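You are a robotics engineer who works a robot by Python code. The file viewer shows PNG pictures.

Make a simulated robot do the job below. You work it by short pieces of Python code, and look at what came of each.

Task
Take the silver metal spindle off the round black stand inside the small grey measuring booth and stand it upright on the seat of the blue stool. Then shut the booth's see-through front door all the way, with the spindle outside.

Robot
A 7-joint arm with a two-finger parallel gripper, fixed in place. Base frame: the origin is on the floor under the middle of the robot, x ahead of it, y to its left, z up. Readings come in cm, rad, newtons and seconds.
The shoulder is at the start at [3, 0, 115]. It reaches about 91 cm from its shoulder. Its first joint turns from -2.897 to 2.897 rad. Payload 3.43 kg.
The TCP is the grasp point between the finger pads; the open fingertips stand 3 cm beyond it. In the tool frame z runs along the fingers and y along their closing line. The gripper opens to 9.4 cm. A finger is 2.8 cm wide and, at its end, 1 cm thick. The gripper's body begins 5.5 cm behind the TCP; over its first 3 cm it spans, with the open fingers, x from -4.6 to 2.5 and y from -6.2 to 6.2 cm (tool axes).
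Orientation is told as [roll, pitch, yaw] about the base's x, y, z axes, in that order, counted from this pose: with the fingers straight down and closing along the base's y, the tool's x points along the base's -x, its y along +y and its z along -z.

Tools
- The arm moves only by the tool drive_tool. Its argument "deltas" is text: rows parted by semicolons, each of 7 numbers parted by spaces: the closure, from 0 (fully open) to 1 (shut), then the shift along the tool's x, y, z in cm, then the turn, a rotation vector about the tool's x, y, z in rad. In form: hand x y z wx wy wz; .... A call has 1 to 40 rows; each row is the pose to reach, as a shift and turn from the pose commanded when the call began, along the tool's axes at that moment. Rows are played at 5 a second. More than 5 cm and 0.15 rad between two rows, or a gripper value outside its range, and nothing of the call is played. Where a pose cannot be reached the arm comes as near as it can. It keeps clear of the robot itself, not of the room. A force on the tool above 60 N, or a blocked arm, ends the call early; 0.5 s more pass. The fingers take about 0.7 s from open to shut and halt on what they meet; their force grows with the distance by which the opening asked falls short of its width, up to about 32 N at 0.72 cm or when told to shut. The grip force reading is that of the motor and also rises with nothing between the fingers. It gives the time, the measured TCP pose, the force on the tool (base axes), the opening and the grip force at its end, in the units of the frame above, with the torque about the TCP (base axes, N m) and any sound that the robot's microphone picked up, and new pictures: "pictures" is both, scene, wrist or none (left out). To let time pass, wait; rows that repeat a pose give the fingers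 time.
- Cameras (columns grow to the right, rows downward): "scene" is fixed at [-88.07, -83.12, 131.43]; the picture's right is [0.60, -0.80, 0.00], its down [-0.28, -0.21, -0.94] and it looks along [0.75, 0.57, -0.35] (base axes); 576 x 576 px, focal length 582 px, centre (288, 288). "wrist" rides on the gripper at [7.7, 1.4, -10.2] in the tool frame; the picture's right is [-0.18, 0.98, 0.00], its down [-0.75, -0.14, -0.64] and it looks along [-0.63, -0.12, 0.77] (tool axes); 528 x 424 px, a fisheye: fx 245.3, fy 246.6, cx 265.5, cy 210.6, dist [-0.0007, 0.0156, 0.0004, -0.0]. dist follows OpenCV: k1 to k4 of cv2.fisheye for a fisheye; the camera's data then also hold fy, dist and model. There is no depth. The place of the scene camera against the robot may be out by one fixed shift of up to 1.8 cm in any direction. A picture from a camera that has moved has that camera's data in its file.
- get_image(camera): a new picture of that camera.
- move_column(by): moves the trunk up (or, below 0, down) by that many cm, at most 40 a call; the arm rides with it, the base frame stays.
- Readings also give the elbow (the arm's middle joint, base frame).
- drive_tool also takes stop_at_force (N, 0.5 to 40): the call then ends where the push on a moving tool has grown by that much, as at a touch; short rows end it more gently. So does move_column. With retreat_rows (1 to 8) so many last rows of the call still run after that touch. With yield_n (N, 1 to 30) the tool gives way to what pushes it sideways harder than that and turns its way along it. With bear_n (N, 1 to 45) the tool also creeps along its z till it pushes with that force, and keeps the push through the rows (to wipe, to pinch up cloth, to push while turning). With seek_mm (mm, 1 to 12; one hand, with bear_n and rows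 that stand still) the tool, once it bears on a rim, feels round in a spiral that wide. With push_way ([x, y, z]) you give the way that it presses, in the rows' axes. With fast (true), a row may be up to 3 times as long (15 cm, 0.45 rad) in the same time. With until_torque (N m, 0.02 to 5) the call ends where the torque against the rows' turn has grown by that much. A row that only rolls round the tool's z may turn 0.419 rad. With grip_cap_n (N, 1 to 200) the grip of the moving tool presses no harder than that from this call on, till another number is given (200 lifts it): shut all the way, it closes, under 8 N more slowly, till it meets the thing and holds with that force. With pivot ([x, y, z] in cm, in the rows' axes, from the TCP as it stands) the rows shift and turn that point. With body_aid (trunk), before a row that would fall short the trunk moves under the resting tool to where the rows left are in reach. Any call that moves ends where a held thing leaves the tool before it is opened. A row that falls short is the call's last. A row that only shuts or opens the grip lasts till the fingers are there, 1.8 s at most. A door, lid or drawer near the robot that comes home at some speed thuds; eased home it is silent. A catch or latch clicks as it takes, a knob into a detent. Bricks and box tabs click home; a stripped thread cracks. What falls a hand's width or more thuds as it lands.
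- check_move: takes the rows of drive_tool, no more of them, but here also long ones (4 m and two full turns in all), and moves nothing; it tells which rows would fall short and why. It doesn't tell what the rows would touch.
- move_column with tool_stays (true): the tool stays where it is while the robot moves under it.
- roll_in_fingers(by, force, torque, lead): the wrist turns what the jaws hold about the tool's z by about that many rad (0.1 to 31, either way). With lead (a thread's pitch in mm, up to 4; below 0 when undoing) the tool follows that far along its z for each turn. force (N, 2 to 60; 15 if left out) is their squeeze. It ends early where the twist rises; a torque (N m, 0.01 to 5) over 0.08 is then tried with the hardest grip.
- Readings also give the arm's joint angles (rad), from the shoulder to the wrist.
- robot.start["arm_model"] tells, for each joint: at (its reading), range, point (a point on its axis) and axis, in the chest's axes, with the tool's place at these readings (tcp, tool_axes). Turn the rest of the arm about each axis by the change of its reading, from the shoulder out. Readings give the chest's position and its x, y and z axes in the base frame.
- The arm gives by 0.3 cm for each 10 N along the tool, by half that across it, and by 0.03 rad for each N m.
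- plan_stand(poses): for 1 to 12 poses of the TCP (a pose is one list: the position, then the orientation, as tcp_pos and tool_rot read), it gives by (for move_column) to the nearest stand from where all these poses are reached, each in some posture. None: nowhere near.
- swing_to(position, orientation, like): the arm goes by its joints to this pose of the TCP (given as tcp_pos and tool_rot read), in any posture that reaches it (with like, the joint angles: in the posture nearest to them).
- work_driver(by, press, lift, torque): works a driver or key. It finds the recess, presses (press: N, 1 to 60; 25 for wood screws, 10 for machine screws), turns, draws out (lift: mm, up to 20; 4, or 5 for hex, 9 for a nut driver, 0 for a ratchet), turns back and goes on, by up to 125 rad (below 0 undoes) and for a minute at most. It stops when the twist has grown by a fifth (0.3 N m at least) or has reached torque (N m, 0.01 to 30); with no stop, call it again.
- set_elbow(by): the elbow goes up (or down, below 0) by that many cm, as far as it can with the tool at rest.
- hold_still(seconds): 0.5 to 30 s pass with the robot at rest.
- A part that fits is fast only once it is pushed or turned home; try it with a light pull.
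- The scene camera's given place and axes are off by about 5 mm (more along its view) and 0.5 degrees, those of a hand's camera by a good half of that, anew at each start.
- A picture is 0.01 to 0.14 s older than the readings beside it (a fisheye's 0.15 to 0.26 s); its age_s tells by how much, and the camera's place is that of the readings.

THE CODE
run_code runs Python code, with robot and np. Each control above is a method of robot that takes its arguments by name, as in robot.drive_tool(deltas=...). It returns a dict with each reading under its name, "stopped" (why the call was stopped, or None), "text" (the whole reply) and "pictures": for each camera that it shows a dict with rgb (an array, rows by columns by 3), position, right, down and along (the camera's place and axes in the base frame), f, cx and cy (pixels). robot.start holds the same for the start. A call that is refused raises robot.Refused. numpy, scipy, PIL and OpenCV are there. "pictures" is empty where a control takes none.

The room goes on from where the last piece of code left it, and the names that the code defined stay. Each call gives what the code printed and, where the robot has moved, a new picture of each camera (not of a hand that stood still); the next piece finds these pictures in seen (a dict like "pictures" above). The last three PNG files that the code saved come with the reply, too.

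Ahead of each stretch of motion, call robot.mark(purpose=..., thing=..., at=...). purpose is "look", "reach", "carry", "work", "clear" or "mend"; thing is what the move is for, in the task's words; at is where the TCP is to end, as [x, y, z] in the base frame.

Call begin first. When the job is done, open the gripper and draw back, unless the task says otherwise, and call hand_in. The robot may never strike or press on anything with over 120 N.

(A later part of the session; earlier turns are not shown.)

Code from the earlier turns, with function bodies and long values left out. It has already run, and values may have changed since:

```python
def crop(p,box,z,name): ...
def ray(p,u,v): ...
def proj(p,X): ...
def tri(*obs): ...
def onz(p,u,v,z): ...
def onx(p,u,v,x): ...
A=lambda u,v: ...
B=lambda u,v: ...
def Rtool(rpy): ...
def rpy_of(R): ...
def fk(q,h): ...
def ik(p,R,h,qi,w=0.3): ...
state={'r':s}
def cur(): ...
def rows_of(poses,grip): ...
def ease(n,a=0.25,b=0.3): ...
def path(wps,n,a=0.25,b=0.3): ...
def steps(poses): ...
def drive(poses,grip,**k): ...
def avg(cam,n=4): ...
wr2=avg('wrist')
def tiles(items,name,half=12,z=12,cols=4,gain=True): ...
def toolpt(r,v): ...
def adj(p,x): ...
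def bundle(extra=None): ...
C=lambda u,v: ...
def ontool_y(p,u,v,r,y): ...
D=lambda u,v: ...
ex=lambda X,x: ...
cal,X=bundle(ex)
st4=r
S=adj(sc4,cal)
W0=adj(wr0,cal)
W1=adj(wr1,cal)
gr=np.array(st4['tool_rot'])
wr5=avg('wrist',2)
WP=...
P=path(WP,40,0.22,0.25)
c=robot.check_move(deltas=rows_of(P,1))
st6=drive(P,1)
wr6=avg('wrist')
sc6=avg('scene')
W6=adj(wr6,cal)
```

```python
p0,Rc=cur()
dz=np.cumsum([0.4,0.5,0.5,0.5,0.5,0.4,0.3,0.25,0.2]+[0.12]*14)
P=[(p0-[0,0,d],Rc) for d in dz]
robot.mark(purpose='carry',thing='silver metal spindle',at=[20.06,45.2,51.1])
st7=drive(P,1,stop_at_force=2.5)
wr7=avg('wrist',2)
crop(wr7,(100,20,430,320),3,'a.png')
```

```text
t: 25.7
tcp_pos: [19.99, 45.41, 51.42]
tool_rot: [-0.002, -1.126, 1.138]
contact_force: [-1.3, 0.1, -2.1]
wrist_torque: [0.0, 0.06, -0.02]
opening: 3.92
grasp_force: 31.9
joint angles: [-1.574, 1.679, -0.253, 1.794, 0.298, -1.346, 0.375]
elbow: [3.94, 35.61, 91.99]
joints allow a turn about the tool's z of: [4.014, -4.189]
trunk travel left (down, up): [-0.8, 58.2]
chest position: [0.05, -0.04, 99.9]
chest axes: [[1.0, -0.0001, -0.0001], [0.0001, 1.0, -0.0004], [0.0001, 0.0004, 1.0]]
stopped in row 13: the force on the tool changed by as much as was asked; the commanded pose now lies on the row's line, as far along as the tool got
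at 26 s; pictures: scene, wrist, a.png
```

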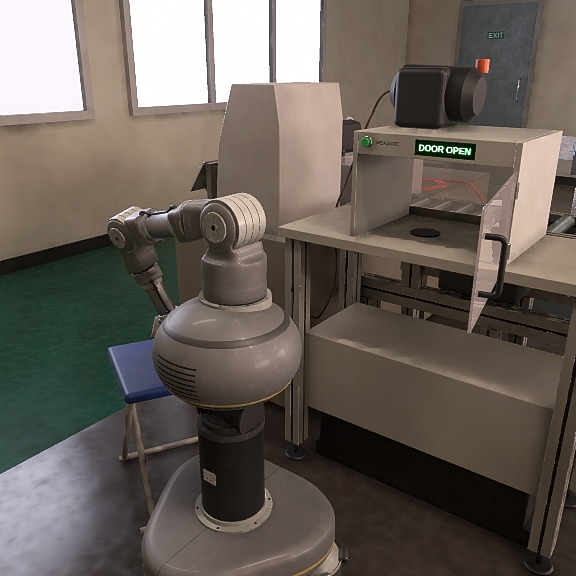

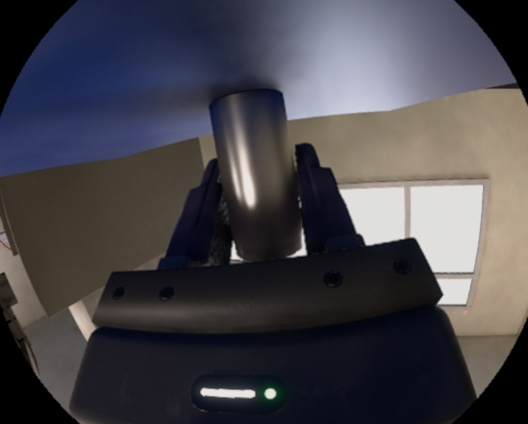

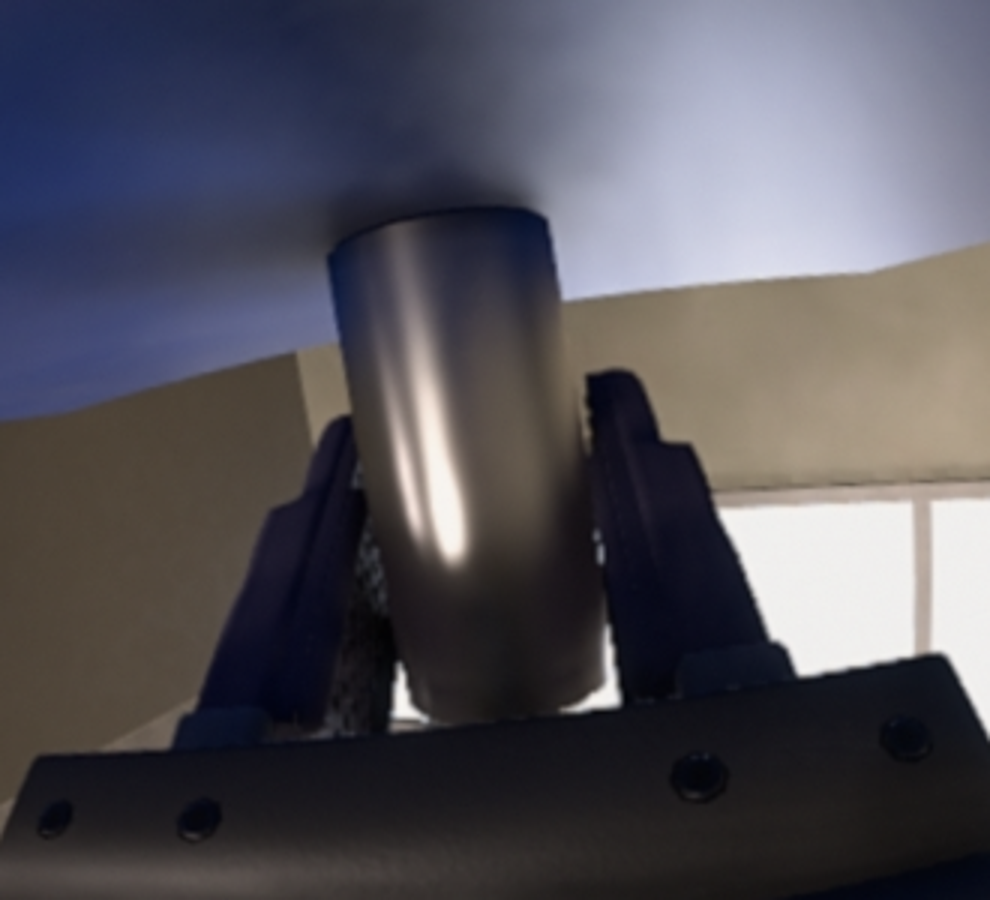

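```python
sc7=avg('scene',6);S=adj(sc7,cal)
E=lambda u,v:(454.5+u/6,159.5+v/6)
W2=adj(wr2,cal)
print('hinge low',tri((S,*E(322,552)),(W0,280/5-.5,129.5+505/5),(W2,38,199)))
print('hinge up',onx(S,*E(376,183),54.6))
print('door bottom at hinge',tri((W0,314/5-.5,129.5+466/5),(W2,37,172)))
print('outer R',onx(S,*A(708,658),55.15),onx(S,*A(768,171),55.15))
for x in (9,10,11,12,13):
    print(x,onx(S,*E(84,1040),x),onx(S,*E(172,288),x))
for x in (13,15,17):
    print(x,'handle feet',onx(S,*E(182,458),x),onx(S,*E(140,803),x),'bar',onx(S,*E(297,510),x+.6),onx(S,*E(264,780),x+.6))
for z in (85.5,86):
    print('door bottom edge',onz(W0,0,129.5+60/5,z),onz(W0,314/5-.5,129.5+466/5,z),onz(W2,0,182,z))
crop(sc7,(455,160,545,340),6,'b.png');crop(wr2,(0,140,110,380),4,'a.png');crop(sc7,(340,120,400,250),8,'c.png')
```

```text
hinge low (array([ 54.03, -44.69,  88.96]), array([0.1 , 0.17, 0.08]))
hinge up [ 54.6  -44.67 104.18]
door bottom at hinge (array([ 54.35, -44.5 ,  85.37]), array([0.18, 0.18]))
outer R [ 55.15 -44.6   85.36] [ 55.15 -44.1  115.06]
9 [  9.   -52.2   85.96] [  9.   -52.09 109.25]
10 [ 10.   -51.87  85.49] [ 10.   -51.76 109.03]
11 [ 11.   -51.55  85.02] [ 11.   -51.44 108.8 ]
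12 [ 12.   -51.22  84.56] [ 12.   -51.11 108.57]
13 [ 13.   -50.89  84.09] [ 13.   -50.78 108.35]
13 handle feet [ 13.   -51.69 103.34] [ 13.   -51.72  92.36] bar [ 13.6  -55.03 102.2 ] [ 13.6  -55.16  93.73]
15 handle feet [ 15.   -51.05 102.79] [ 15.   -51.08  91.59] bar [ 15.6  -54.46 101.62] [ 15.6  -54.59  92.99]
17 handle feet [ 17.   -50.41 102.24] [ 17.   -50.45  90.82] bar [ 17.6  -53.89 101.05] [ 17.6  -54.02  92.25]
door bottom edge [ 25.42 -48.93  85.5 ] [ 54.09 -44.35  85.5 ] [ 49.56 -47.52  85.5 ]
door bottom edge [ 25.45 -48.06  86.  ] [ 53.76 -43.54  86.  ] [ 48.79 -44.32  86.  ]
at 26 s; pictures: b.png, a.png, c.png
```

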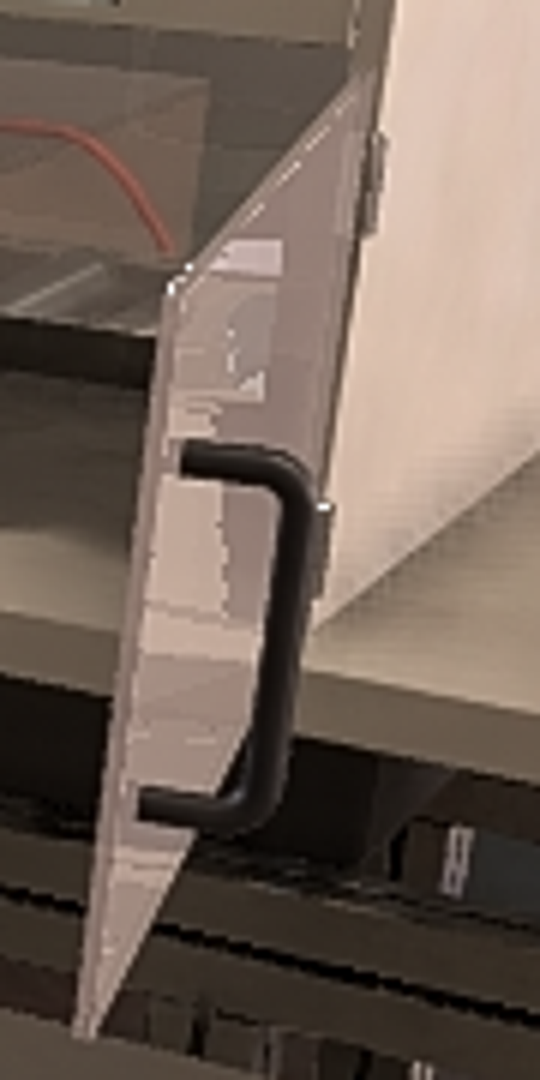

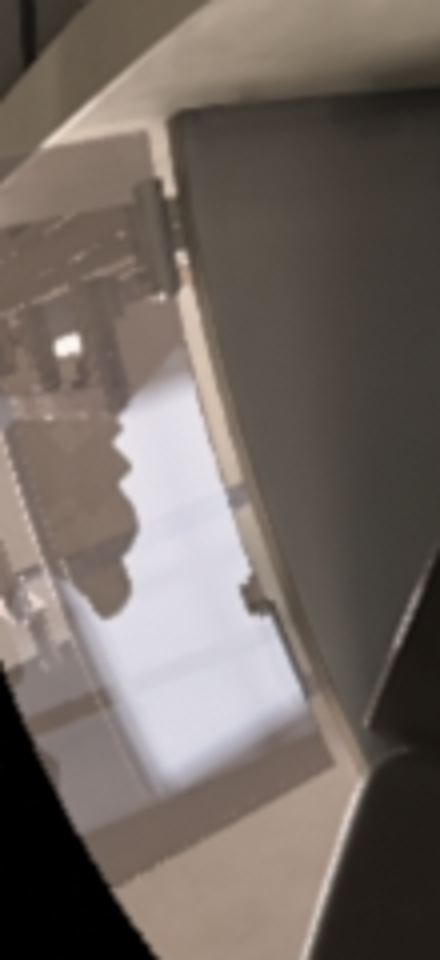

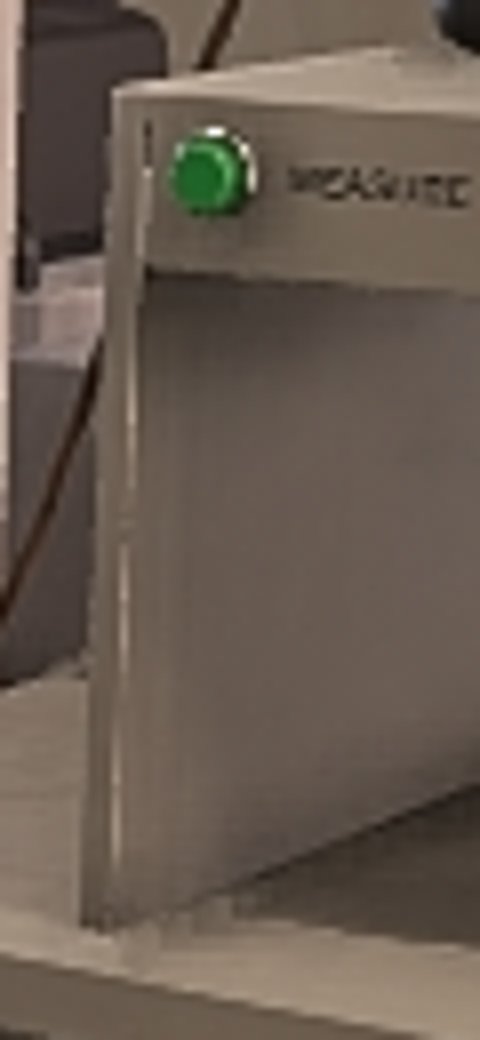

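```python
robot.mark(purpose='clear',thing='silver metal spindle',at=[20,45.4,71.4])
r=robot.drive_tool(deltas='0.55 0 0 0 0 0 0; 0.4 0 0 0 0 0 0; 0.15 0 0 0 0 0 0; 0.15 0 0 0 0 0 0');state['r']=r;print(r['text'])
wr8=avg('wrist',2)
assert r['opening']>7
r=robot.move_column(by=20);state['r']=r;print(r['text']);st9=r
wr9=avg('wrist');sc9=avg('scene')
crop(wr8,(100,20,430,320),3,'a.png');crop(sc9,(90,270,250,430),6,'b.png')
```

```text
t: 26.9
tcp_pos: [19.94, 45.23, 51.48]
tool_rot: [-0.002, -1.126, 1.138]
contact_force: [0.2, -0.1, 0.1]
mean force: [-0.03, 0.07, -0.35]
wrist_torque: [0.0, -0.02, 0.01]
opening: 7.98
grasp_force: 0.0
joint angles: [-1.574, 1.681, -0.251, 1.792, 0.3, -1.346, 0.374]
elbow: [3.77, 35.76, 92.05]
joints allow a turn about the tool's z of: [4.014, -4.189]
trunk travel left (down, up): [-0.8, 58.2]
chest position: [0.05, -0.05, 99.9]
chest axes: [[1.0, 0.0, -0.0001], [0.0, 1.0, -0.0002], [0.0001, 0.0002, 1.0]]
t: 29.8
tcp_pos: [20.11, 45.36, 71.39]
tool_rot: [-0.002, -1.126, 1.138]
contact_force: [0.2, -0.1, -0.6]
wrist_torque: [0.0, 0.0, -0.02]
opening: 7.98
grasp_force: 0.0
joint angles: [-1.576, 1.686, -0.253, 1.787, 0.3, -1.344, 0.375]
elbow: [3.94, 35.84, 112.28]
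trunk travel left (down, up): [-20.8, 38.2]
chest position: [-0.09, 0.06, 119.99]
chest axes: [[1.0, 0.0, 0.0], [0.0, 1.0, -0.0002], [0.0, 0.0002, 1.0]]
at 30 s; pictures: scene, wrist, a.png, b.png
```

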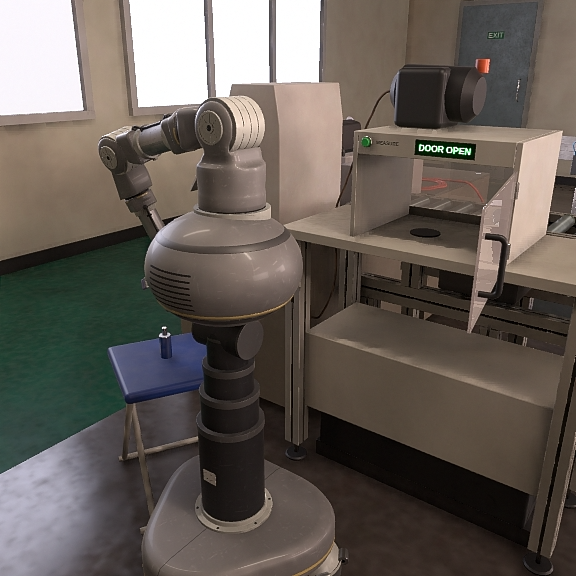

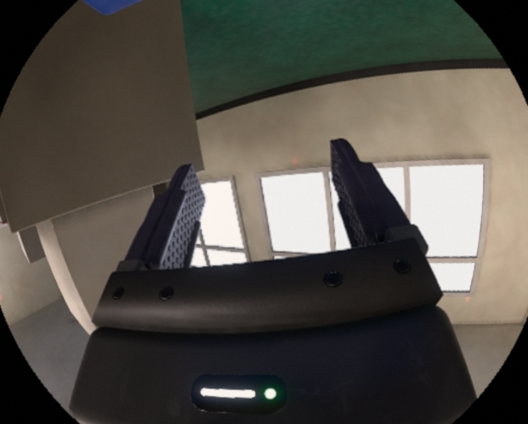

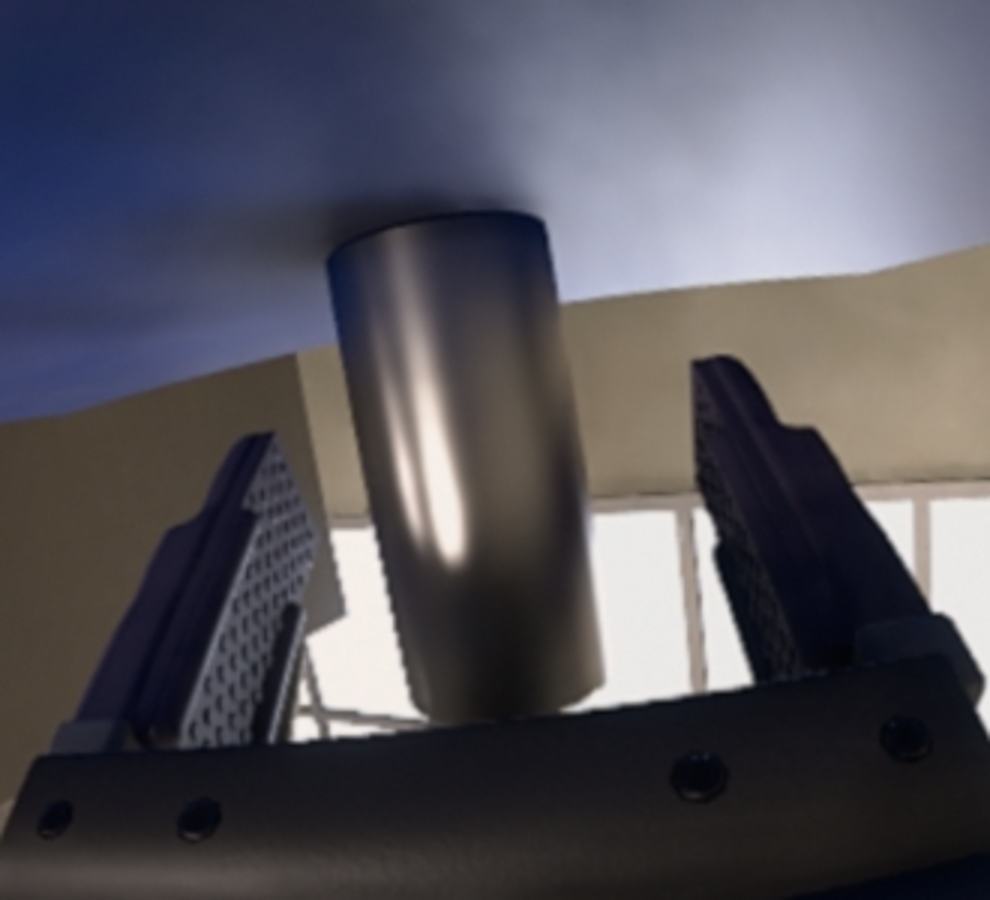

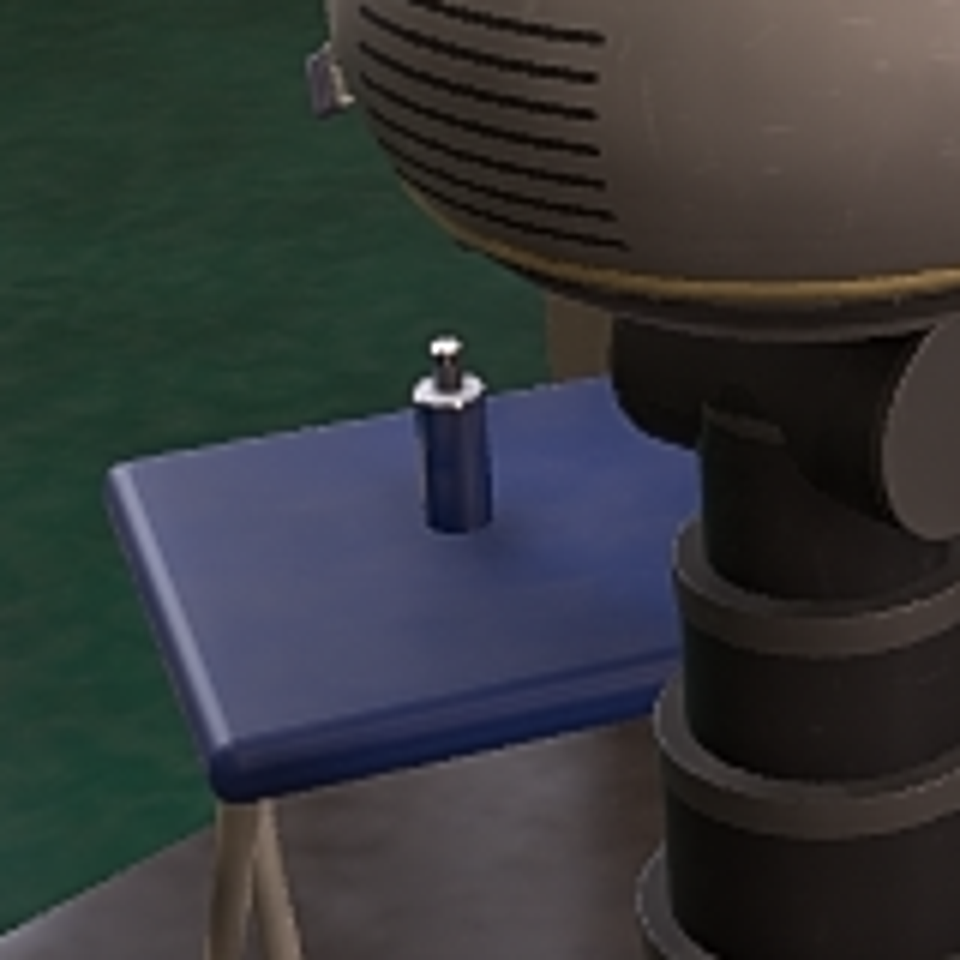

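```python
H=np.array([54.55,-44.5]);th0=np.radians(99.3)
TIP=np.array([[x,y,3] for x in(-1.4,1.4) for y in(-1,1)])
def doorpose(th,gap=0,rad=32,z=104):
    f=np.clip(th/th0,0,1);yaw=np.radians(0+55*f);a=np.radians(45+20*f)
    rpy=np.array([0,-(np.pi/2-a),yaw]);R=Rtool(rpy)
    u=np.array([-np.sin(th),np.cos(th),0]);n=np.array([np.cos(th),np.sin(th),0])
    lead=max((TIP-[0,0,3])@R.T@n)
    tip=np.r_[H,z]+rad*u-(0.3+gap+lead)*n
    return np.r_[tip-3*R[:,2],rpy]
def sim(P,q,h=120,show=2):
    for i,(p,R) in enumerate(P):
        qn,e=ik(p,R,h,q);pts=fk(qn,h)[2]
        if show and (i%show==0 or i==len(P)-1):print(i,p.round(1),qn,'dq',abs(qn-q).max().round(2),'e',round(e,2),'elb',pts[3].round(0),'wr',pts[5].round(0))
        q=qn
    return q
pre=doorpose(th0,3);print(pre)
WP=[[33,30,93,0,-0.75,0.8],[40,0,111,0,-0.45,0.55],[34,-30,118,0,-0.42,0.7],[25,-51,117,0,-0.43,0.92],[pre[0]+.1,pre[1],112,*pre[3:]],pre]
P=path(WP,40,0.12,0.2)
print(steps(P),robot.check_move(deltas=rows_of(P,1))['text'])
q=sim(P,np.array(st9['joint angles']))
ARC=[doorpose(t) for t in np.linspace(th0,0,21)]
q=sim([(x[:3],Rtool(x[3:])) for x in ARC],q)
PP=P[1::2]+[(x[:3],Rtool(x[3:])) for x in ARC[::2]]
print(robot.check_move(deltas=rows_of(PP,1))['text'])
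```

```text
[ 23.04 -55.55 106.72   0.    -0.44   0.96]
(np.float64(3.9789385813811684), 0.06429984450329426) every row is in reach
0 [20.4 45.2 71.9] [-1.57  1.67 -0.26  1.8   0.29 -1.34  0.38] dq 0.02 e 0.0 elb [  4.  36. 113.] wr [13. 28. 81.]
2 [22.7 43.5 75.3] [-1.54  1.56 -0.29  1.94  0.25 -1.29  0.42] dq 0.08 e 0.0 elb [  5.  36. 117.] wr [14. 28. 85.]
4 [26.1 40.4 80.6] [-1.49  1.39 -0.35  2.13  0.14 -1.22  0.48] dq 0.09 e 0.0 elb [  7.  36. 123.] wr [17. 26. 92.]
6 [29.2 36.6 85.8] [-1.43  1.21 -0.42  2.28  0.01 -1.12  0.52] dq 0.09 e 0.0 elb [ 10.  35. 130.] wr [20. 24. 99.]
8 [31.9 32.4 90.7] [-1.35  1.04 -0.5   2.4  -0.16 -1.01  0.56] dq 0.09 e 0.0 elb [ 12.  32. 136.] wr [ 22.  22. 105.]
10 [34.  27.6 95.1] [-1.27  0.86 -0.59  2.49 -0.34 -0.89  0.58] dq 0.1 e 0.0 elb [ 14.  28. 141.] wr [ 24.  18. 111.]
12 [36.  22.  99.5] [-1.16  0.67 -0.67  2.54 -0.58 -0.72  0.62] dq 0.13 e 0.0 elb [ 15.  22. 147.] wr [ 27.  14. 116.]
14 [ 37.8  15.7 103.6] [-1.    0.46 -0.72  2.55 -0.9  -0.53  0.74] dq 0.18 e 0.0 elb [ 15.  14. 151.] wr [ 29.   9. 121.]
16 [ 39.2   9.  107.2] [-0.84  0.3  -0.78  2.52 -1.42 -0.42  1.06] dq 0.28 e 0.01 elb [ 14.   8. 154.] wr [ 31.   4. 125.]
18 [ 40.    2.1 110.2] [-0.8   0.24 -0.96  2.46 -1.88 -0.49  1.34] dq 0.19 e 0.0 elb [ 13.   5. 155.] wr [ 32.  -3. 129.]
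20 [ 39.7  -4.8 112.6] [-0.7   0.22 -1.09  2.39 -2.1  -0.63  1.36] dq 0.1 e 0.0 elb [ 12.   4. 155.] wr [ 32.  -9. 131.]
22 [ 38.6 -12.2 115. ] [-0.52  0.24 -1.16  2.29 -2.22 -0.82  1.27] dq 0.1 e 0.0 elb [ 13.   2. 155.] wr [ 31. -17. 134.]
24 [ 36.8 -19.7 116.8] [-0.27  0.32 -1.16  2.16 -2.26 -1.02  1.1 ] dq 0.13 e 0.0 elb [ 16.   0. 154.] wr [ 30. -25. 136.]
26 [ 34.8 -27.1 117.9] [ 0.01  0.44 -1.11  2.   -2.26 -1.22  0.93] dq 0.14 e 0.0 elb [ 20.  -4. 152.] wr [ 28. -32. 137.]
28 [ 32.5 -34.3 118. ] [ 0.27  0.57 -1.04  1.81 -2.25 -1.37  0.78] dq 0.13 e 0.0 elb [ 23.  -9. 150.] wr [ 26. -40. 137.]
30 [ 29.4 -41.6 117.8] [ 0.52  0.71 -0.98  1.59 -2.25 -1.52  0.64] dq 0.12 e 0.0 elb [ 23. -15. 146.] wr [ 24. -48. 136.]
32 [ 26.2 -48.3 117.3] [ 0.75  0.85 -0.92  1.32 -2.25 -1.65  0.55] dq 0.14 e 0.0 elb [ 22. -22. 142.] wr [ 21. -55. 136.]
34 [ 23.8 -54.  115.1] [ 0.93  1.   -0.86  1.04 -2.21 -1.75  0.52] dq 0.14 e 0.0 elb [ 20. -27. 138.] wr [ 19. -61. 134.]
36 [ 23.1 -55.6 110.2] [ 0.98  1.09 -0.84  1.   -2.19 -1.7   0.49] dq 0.04 e 0.0 elb [ 19. -29. 135.] wr [ 18. -63. 129.]
38 [ 23.  -55.6 107.1] [ 0.98  1.13 -0.82  1.03 -2.17 -1.65  0.46] dq 0.02 e 0.0 elb [ 20. -30. 133.] wr [ 18. -63. 126.]
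39 [ 23.  -55.6 106.7] [ 0.98  1.13 -0.82  1.03 -2.17 -1.65  0.46] dq 0.01 e 0.0 elb [ 20. -30. 133.] wr [ 18. -63. 125.]
0 [ 22.6 -52.6 106.7] [ 0.91  1.06 -0.84  1.22 -2.19 -1.58  0.38] dq 0.19 e 0.0 elb [ 21. -28. 136.] wr [ 18. -60. 125.]
2 [ 21.6 -47.1 106.7] [ 0.81  0.94 -0.87  1.53 -2.17 -1.49  0.34] dq 0.14 e 0.0 elb [ 22. -24. 139.] wr [ 16. -54. 125.]
4 [ 21.7 -41.5 106.6] [ 0.71  0.84 -0.89  1.78 -2.13 -1.4   0.33] dq 0.12 e 0.0 elb [ 23. -21. 142.] wr [ 15. -48. 125.]
6 [ 22.7 -36.  106.6] [ 0.61  0.75 -0.91  2.   -2.08 -1.32  0.35] dq 0.11 e 0.0 elb [ 23. -18. 145.] wr [ 14. -43. 124.]
8 [ 24.7 -30.7 106.5] [ 0.49  0.65 -0.92  2.18 -1.99 -1.23  0.38] dq 0.09 e 0.0 elb [ 23. -14. 148.] wr [ 15. -37. 124.]
10 [ 27.5 -25.9 106.5] [ 0.37  0.57 -0.91  2.33 -1.87 -1.13  0.43] dq 0.07 e 0.0 elb [ 22. -11. 149.] wr [ 17. -31. 123.]
12 [ 31.1 -21.6 106.4] [ 0.24  0.5  -0.87  2.44 -1.69 -1.02  0.49] dq 0.09 e 0.0 elb [ 21.  -7. 151.] wr [ 20. -26. 123.]
14 [ 35.5 -18.1 106.3] [ 0.11  0.46 -0.8   2.49 -1.47 -0.92  0.54] dq 0.11 e 0.0 elb [ 21.  -5. 151.] wr [ 23. -22. 122.]
16 [ 40.3 -15.3 106.3] [-0.02  0.47 -0.73  2.48 -1.23 -0.83  0.6 ] dq 0.12 e 0.0 elb [ 22.  -2. 151.] wr [ 27. -18. 122.]
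18 [ 45.6 -13.4 106.2] [-0.12  0.51 -0.67  2.41 -1.02 -0.75  0.66] dq 0.1 e 0.0 elb [ 23.   0. 150.] wr [ 32. -15. 121.]
20 [ 51.1 -12.5 106.1] [-0.19  0.57 -0.63  2.29 -0.86 -0.66  0.73] dq 0.08 e 0.0 elb [ 25.   2. 149.] wr [ 37. -13. 121.]
every row is in reach
at 30 s; pictures: scene, wrist
```

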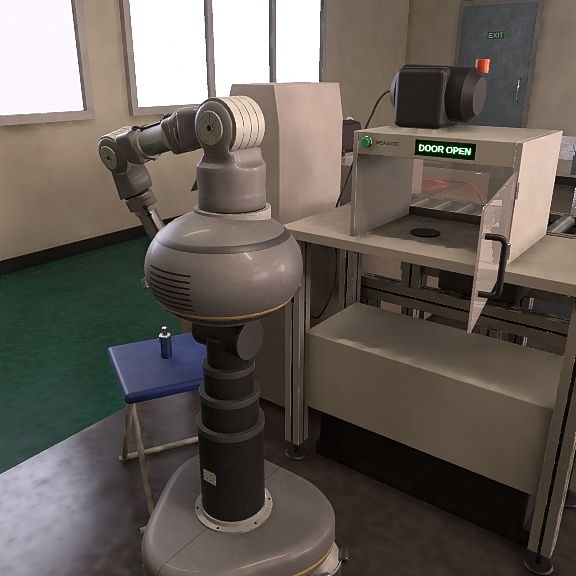

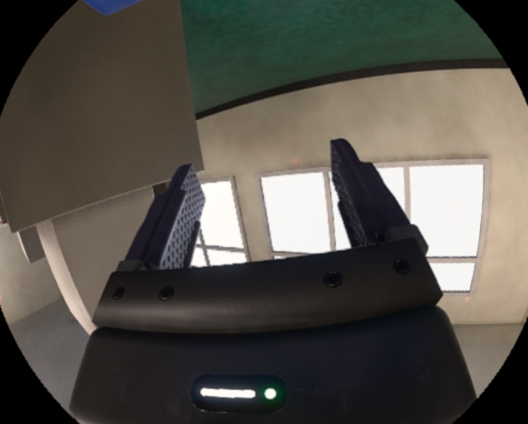

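```python
WP[0]=[33.5,30.5,93,0,-0.72,0.8];WP[1]=[41,0,111,0,-0.45,0.55]
P=path(WP,40,0.12,0.2)
gp=np.clip(0.15+0.85*(np.arange(40)-4)/14,0.15,1)
c=robot.check_move(deltas=rows_of(P,gp));print(steps(P),c['text']);assert 'every row' in c['text']
robot.mark(purpose='reach',thing="booth's see-through front door",at=[float(x) for x in pre[:3]])
st10=drive(P,gp)
wr10=avg('wrist');sc10=avg('scene')
crop(wr10,(0,0,528,424),2,'a.png');crop(sc10,(330,100,576,346),4,'b.png')
```

```text
(np.float64(4.004448200859879), 0.06823255832111083) every row is in reach
t: 38.2
tcp_pos: [22.99, -55.53, 107.1]
tool_rot: [0.0, -0.439, 0.962]
contact_force: [0.0, -0.4, 0.3]
wrist_torque: [0.0, 0.02, -0.01]
opening: 0.01
grasp_force: 24.8
joint angles: [0.993, 1.11, -0.785, 1.031, -2.208, -1.641, 0.466]
elbow: [19.4, -30.07, 133.7]
joints allow a turn about the tool's z of: [2.618, -3.665]
trunk travel left (down, up): [-20.8, 38.2]
chest position: [0.06, -0.07, 119.82]
chest axes: [[1.0, 0.0, -0.0002], [0.0, 1.0, 0.0003], [0.0002, -0.0003, 1.0]]
at 38 s; pictures: scene, wrist, a.png, b.png
```

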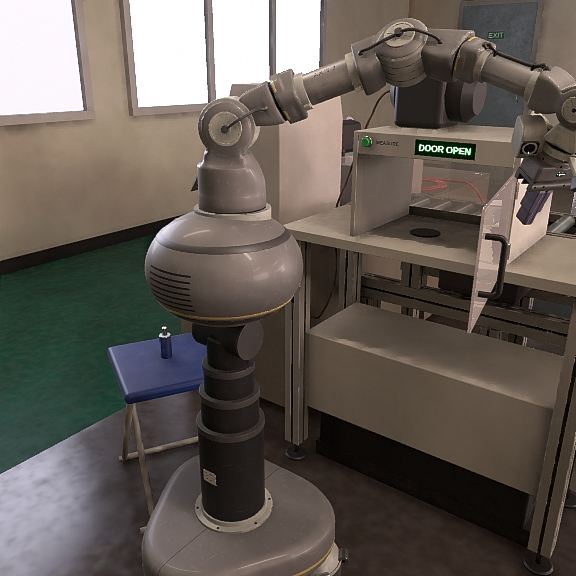

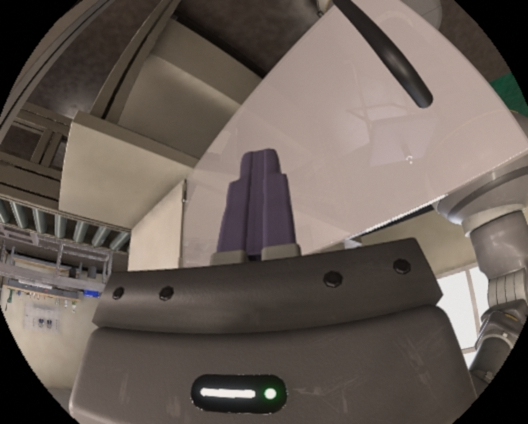

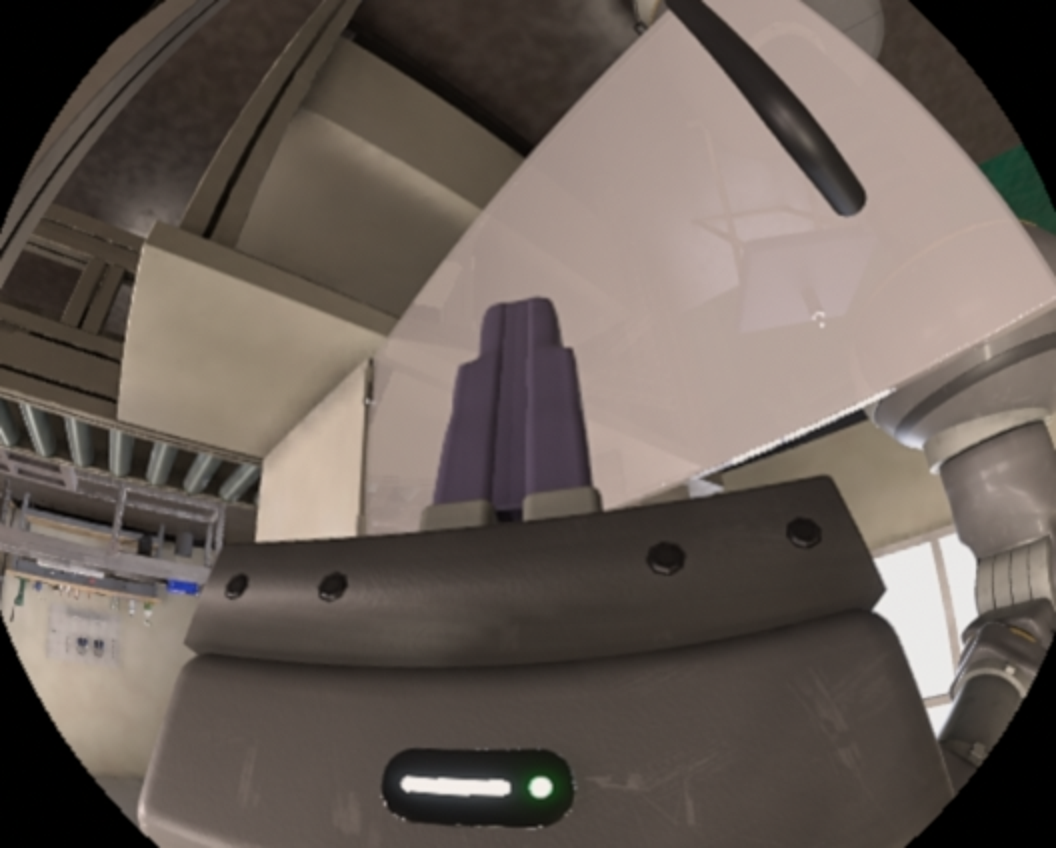

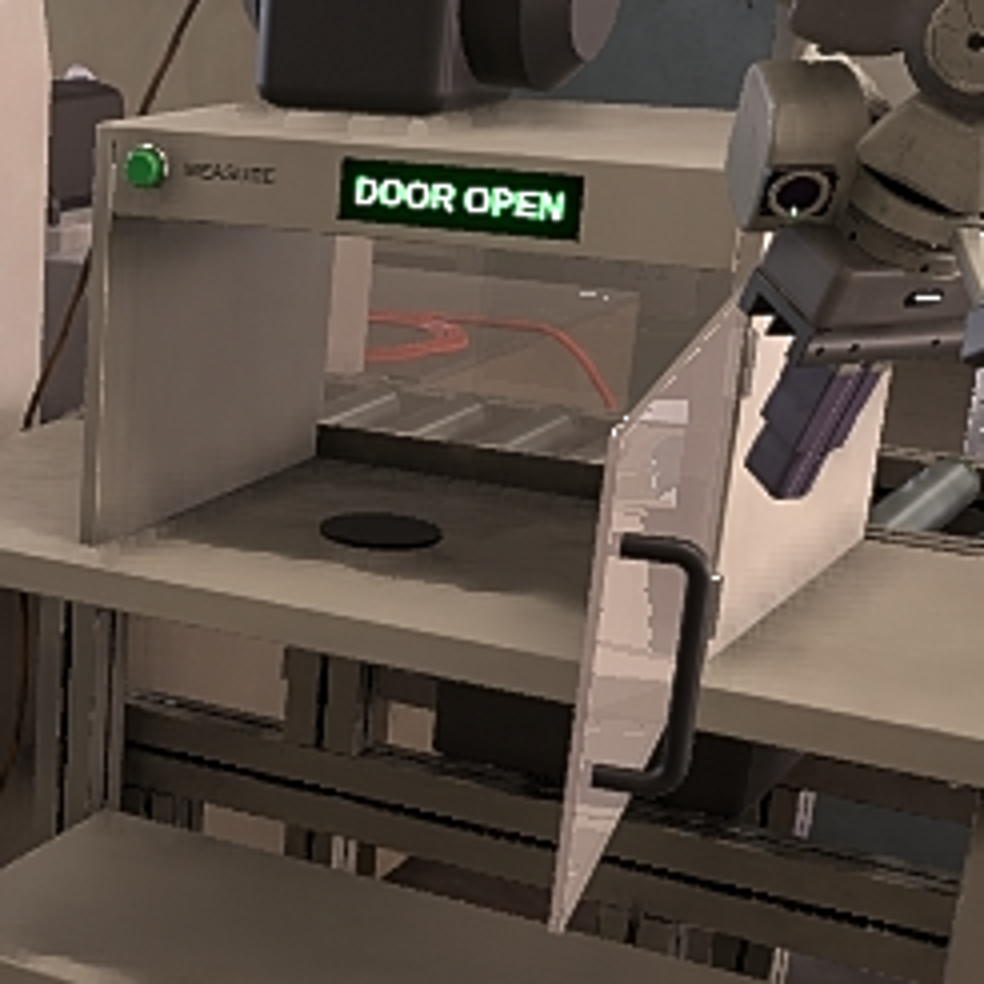

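```python
edge=[onz(W0,u,v,87) for u,v in((72,20),(90,21),(115,16),(135,6))]
print([e.round(1) for e in edge]);cl=min(np.linalg.norm(e[:2]-H) for e in edge)-45.8;print('trunk clearance',cl)
assert cl>2
L=3+32*(th0-np.radians(4));ss=ease(40,0.25,0.35)*L
ARC=[doorpose(th0,3-x) if x<3 else doorpose(th0-(x-3)/32) for x in ss]
P=[(x[:3],Rtool(x[3:])) for x in ARC]
c=robot.check_move(deltas=rows_of(P,1));print(steps(P),c['text']);assert 'every row' in c['text']
robot.mark(purpose='work',thing="booth's see-through front door",at=[float(x) for x in doorpose(0)[:3]])
st11=drive(P,1)
wr11=avg('wrist');sc11=avg('scene')
crop(wr11,(0,0,528,424),2,'a.png');crop(sc11,(300,70,546,316),4,'b.png')
```

```text
[array([14. , -9.8, 87. ]), array([16. , -6.4, 87. ]), array([17.4, -1.8, 87. ]), array([17.3,  1.9, 87. ])]
trunk clearance 7.548041105936186
(np.float64(1.8191278622397293), 0.03309450189452252) every row is in reach
t: 46.5
tcp_pos: [48.97, -12.84, 105.77]
tool_rot: [-0.006, -0.771, 0.046]
contact_force: [-0.5, 0.3, 0.1]
wrist_torque: [0.0, -0.03, 0.0]
opening: 0.01
grasp_force: 25.0
joint angles: [-0.084, 0.522, -0.55, 2.34, -0.888, -0.658, 0.635]
elbow: [23.99, -0.07, 149.77]
joints allow a turn about the tool's z of: [5.411, -4.887]
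trunk travel left (down, up): [-20.8, 38.2]
chest position: [0.06, -0.03, 119.81]
chest axes: [[1.0, 0.0, -0.0003], [0.0, 1.0, 0.0], [0.0003, 0.0, 1.0]]
at 47 s; pictures: scene, wrist, a.png, b.png
```

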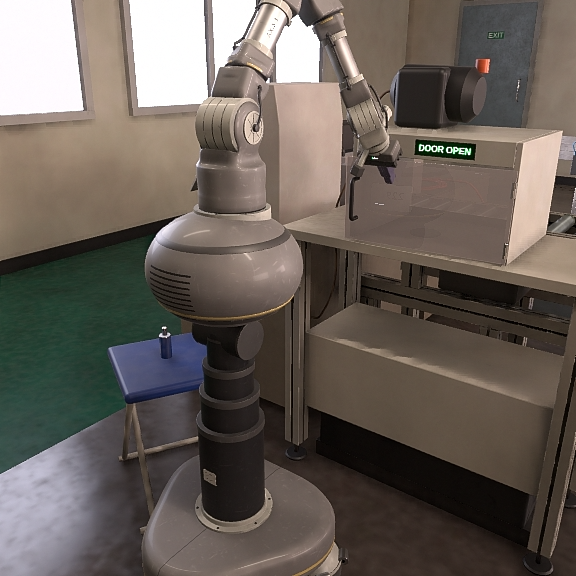

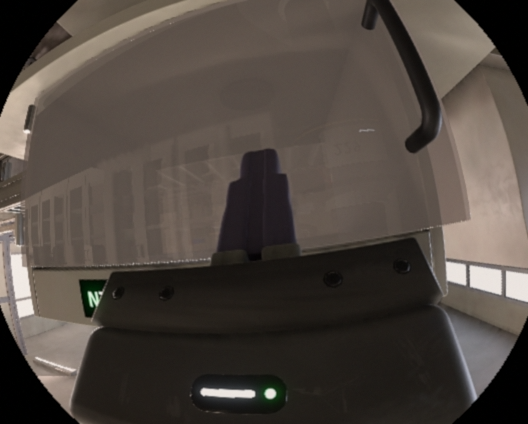

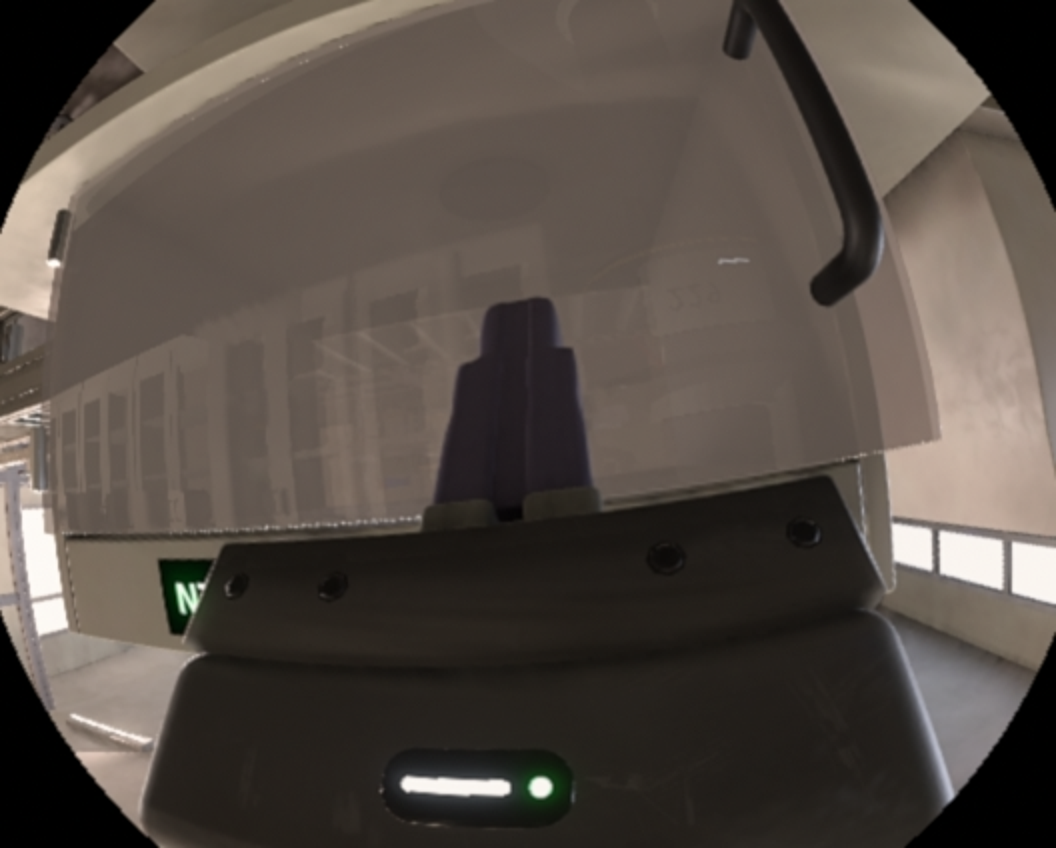

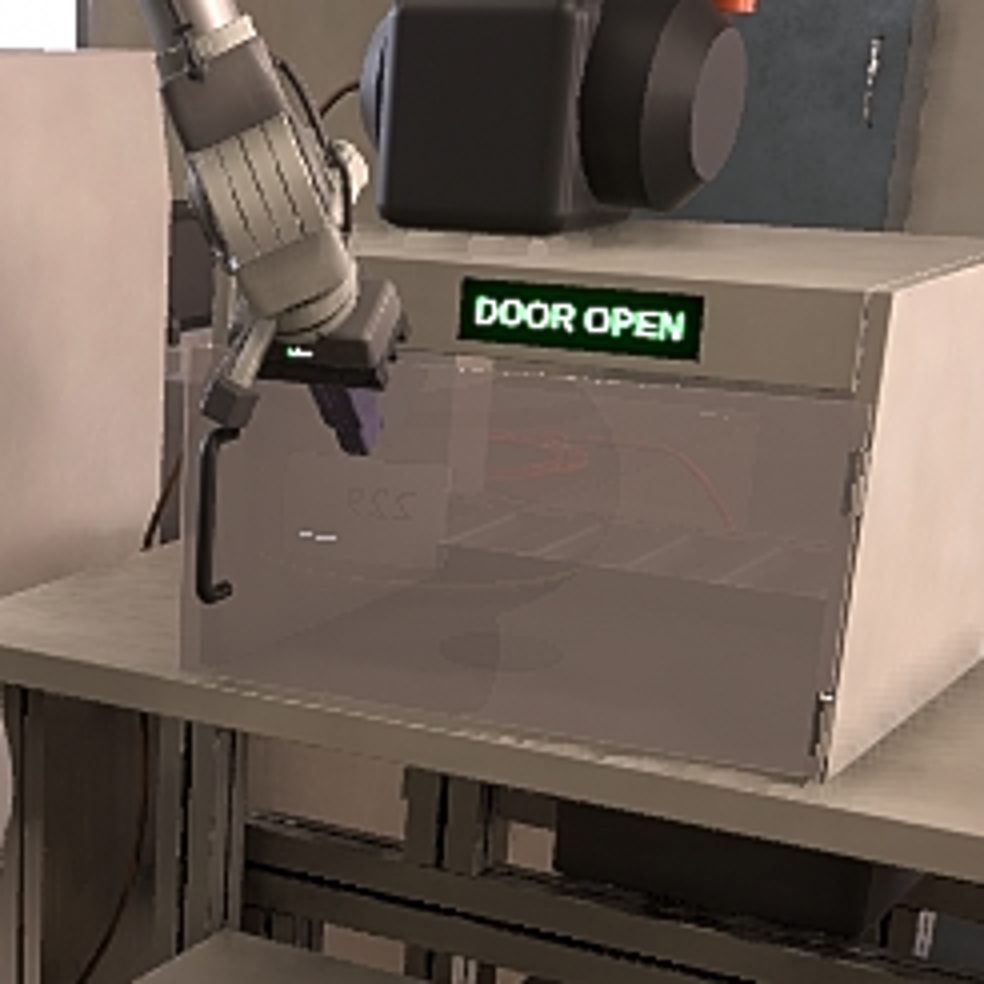

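```python
p0,Rc=cur()
dx=np.cumsum([0.3,0.4,0.4,0.3,0.25,0.2]+[0.12]*12)
P=[(p0+np.array([1,0.03,0])*d,Rc) for d in dx]
robot.mark(purpose='work',thing="booth's see-through front door",at=[51.3,-12.8,105.8])
st12=drive(P,1,stop_at_force=6)
wr12=avg('wrist');sc12=avg('scene')
crop(wr12,(0,0,528,424),2,'a.png');crop(sc12,(300,70,546,316),4,'b.png')
```

```text
t: 49.5
tcp_pos: [51.09, -12.69, 105.82]
tool_rot: [-0.005, -0.769, 0.047]
contact_force: [-2.8, 1.9, 0.3]
wrist_torque: [0.03, 0.04, 0.05]
opening: 0.01
grasp_force: 25.1
joint angles: [-0.091, 0.552, -0.539, 2.271, -0.918, -0.628, 0.702]
elbow: [25.11, -0.04, 149.23]
joints allow a turn about the tool's z of: [5.411, -4.887]
trunk travel left (down, up): [-20.8, 38.2]
chest position: [-0.02, 0.16, 119.74]
chest axes: [[1.0, 0.0, 0.0001], [0.0, 1.0, -0.0002], [-0.0001, 0.0002, 1.0]]
heard: click
stopped in row 12: the force on the tool changed by as much as was asked; the commanded pose now lies on the row's line, as far along as the tool got
at 49 s; pictures: scene, wrist, a.png, b.png
```

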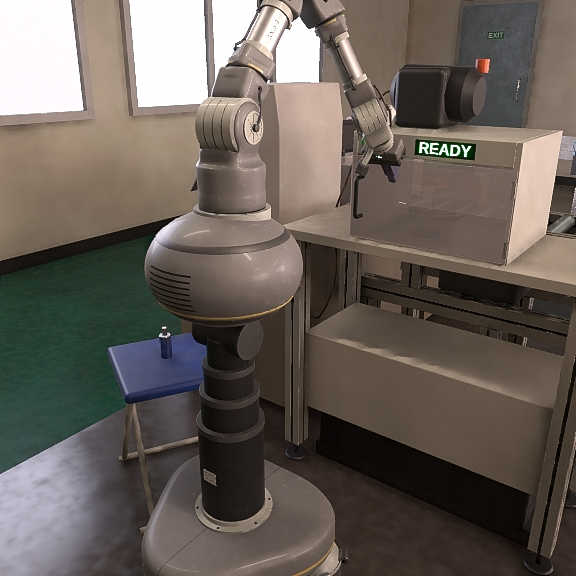

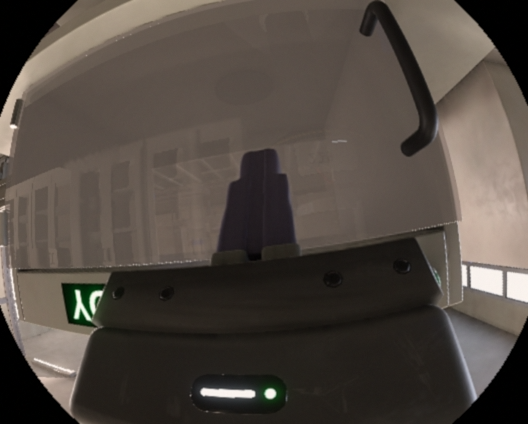

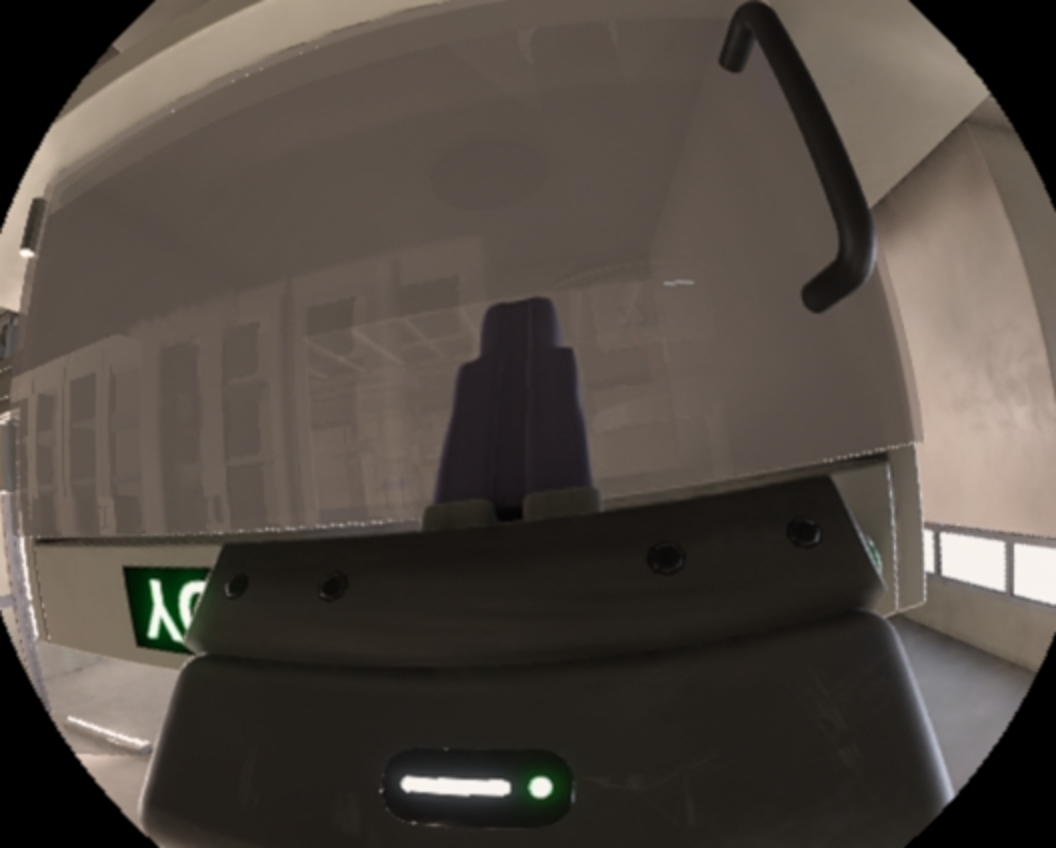

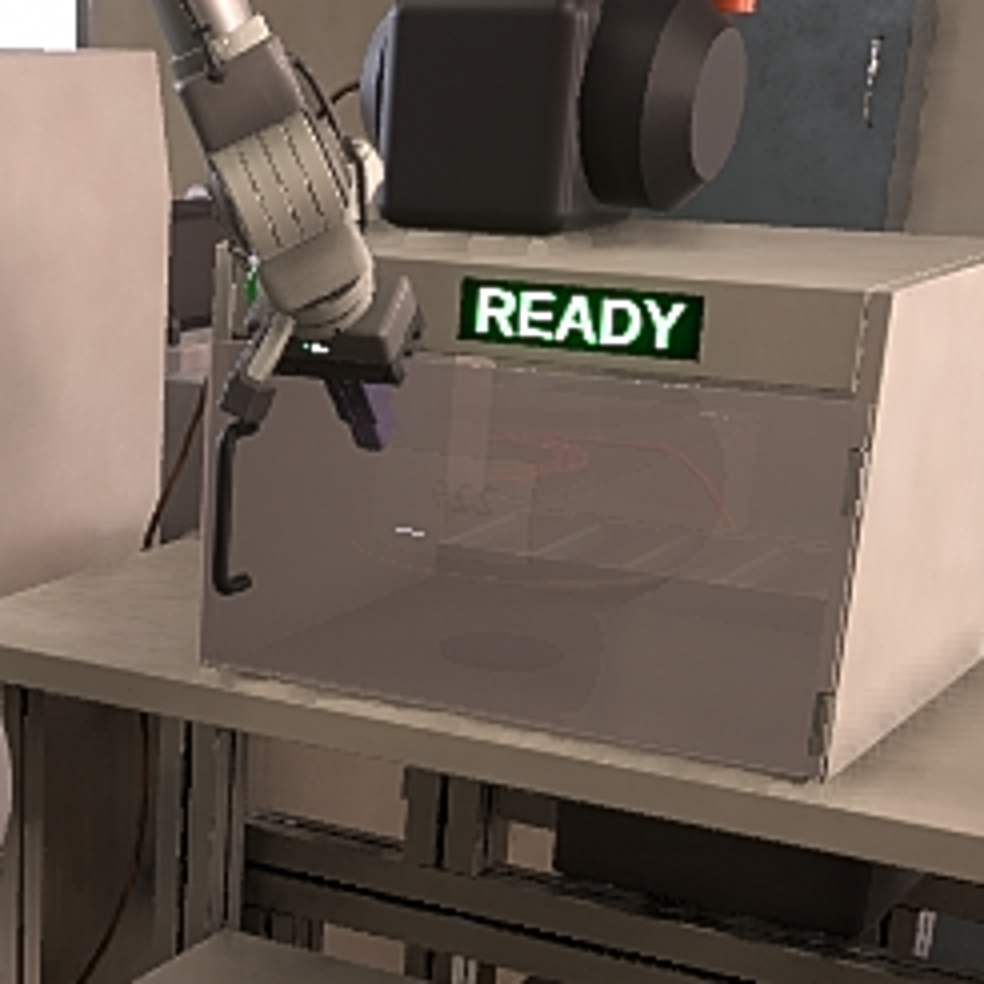

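```python
P=path([[46,-13,106.6,0,-0.68,0.04],[38,-14,109,0,-0.35,0.03]],11)
gp=np.clip(1-(np.arange(11)-2)/6,0,1)
c=robot.check_move(deltas=rows_of(P,gp));print(steps(P),c['text']);assert 'every row' in c['text']
robot.mark(purpose='clear',thing="booth's see-through front door",at=[38,-14,109])
st13=drive(P,gp)
wr13=avg('wrist');sc13=avg('scene')
crop(sc13,(90,270,250,430),5,'a.png');crop(sc13,(300,70,546,316),4,'b.png')
```

```text
(np.float64(1.7921982794904145), 0.059505896823761506) every row is in reach
t: 52.6
tcp_pos: [37.98, -14.16, 108.98]
tool_rot: [-0.005, -0.352, 0.029]
contact_force: [-0.2, -0.5, -0.1]
wrist_torque: [-0.01, 0.01, 0.02]
opening: 9.4
grasp_force: 0.1
joint angles: [-0.148, 0.236, -0.668, 2.402, -2.201, -0.387, 1.775]
elbow: [14.71, -0.77, 154.84]
joints allow a turn about the tool's z of: [1.571, -5.411]
trunk travel left (down, up): [-20.8, 38.2]
chest position: [0.0, 0.13, 119.74]
chest axes: [[1.0, 0.0, -0.0001], [0.0, 1.0, 0.0001], [0.0001, -0.0001, 1.0]]
at 53 s; pictures: scene, wrist, a.png, b.png
```

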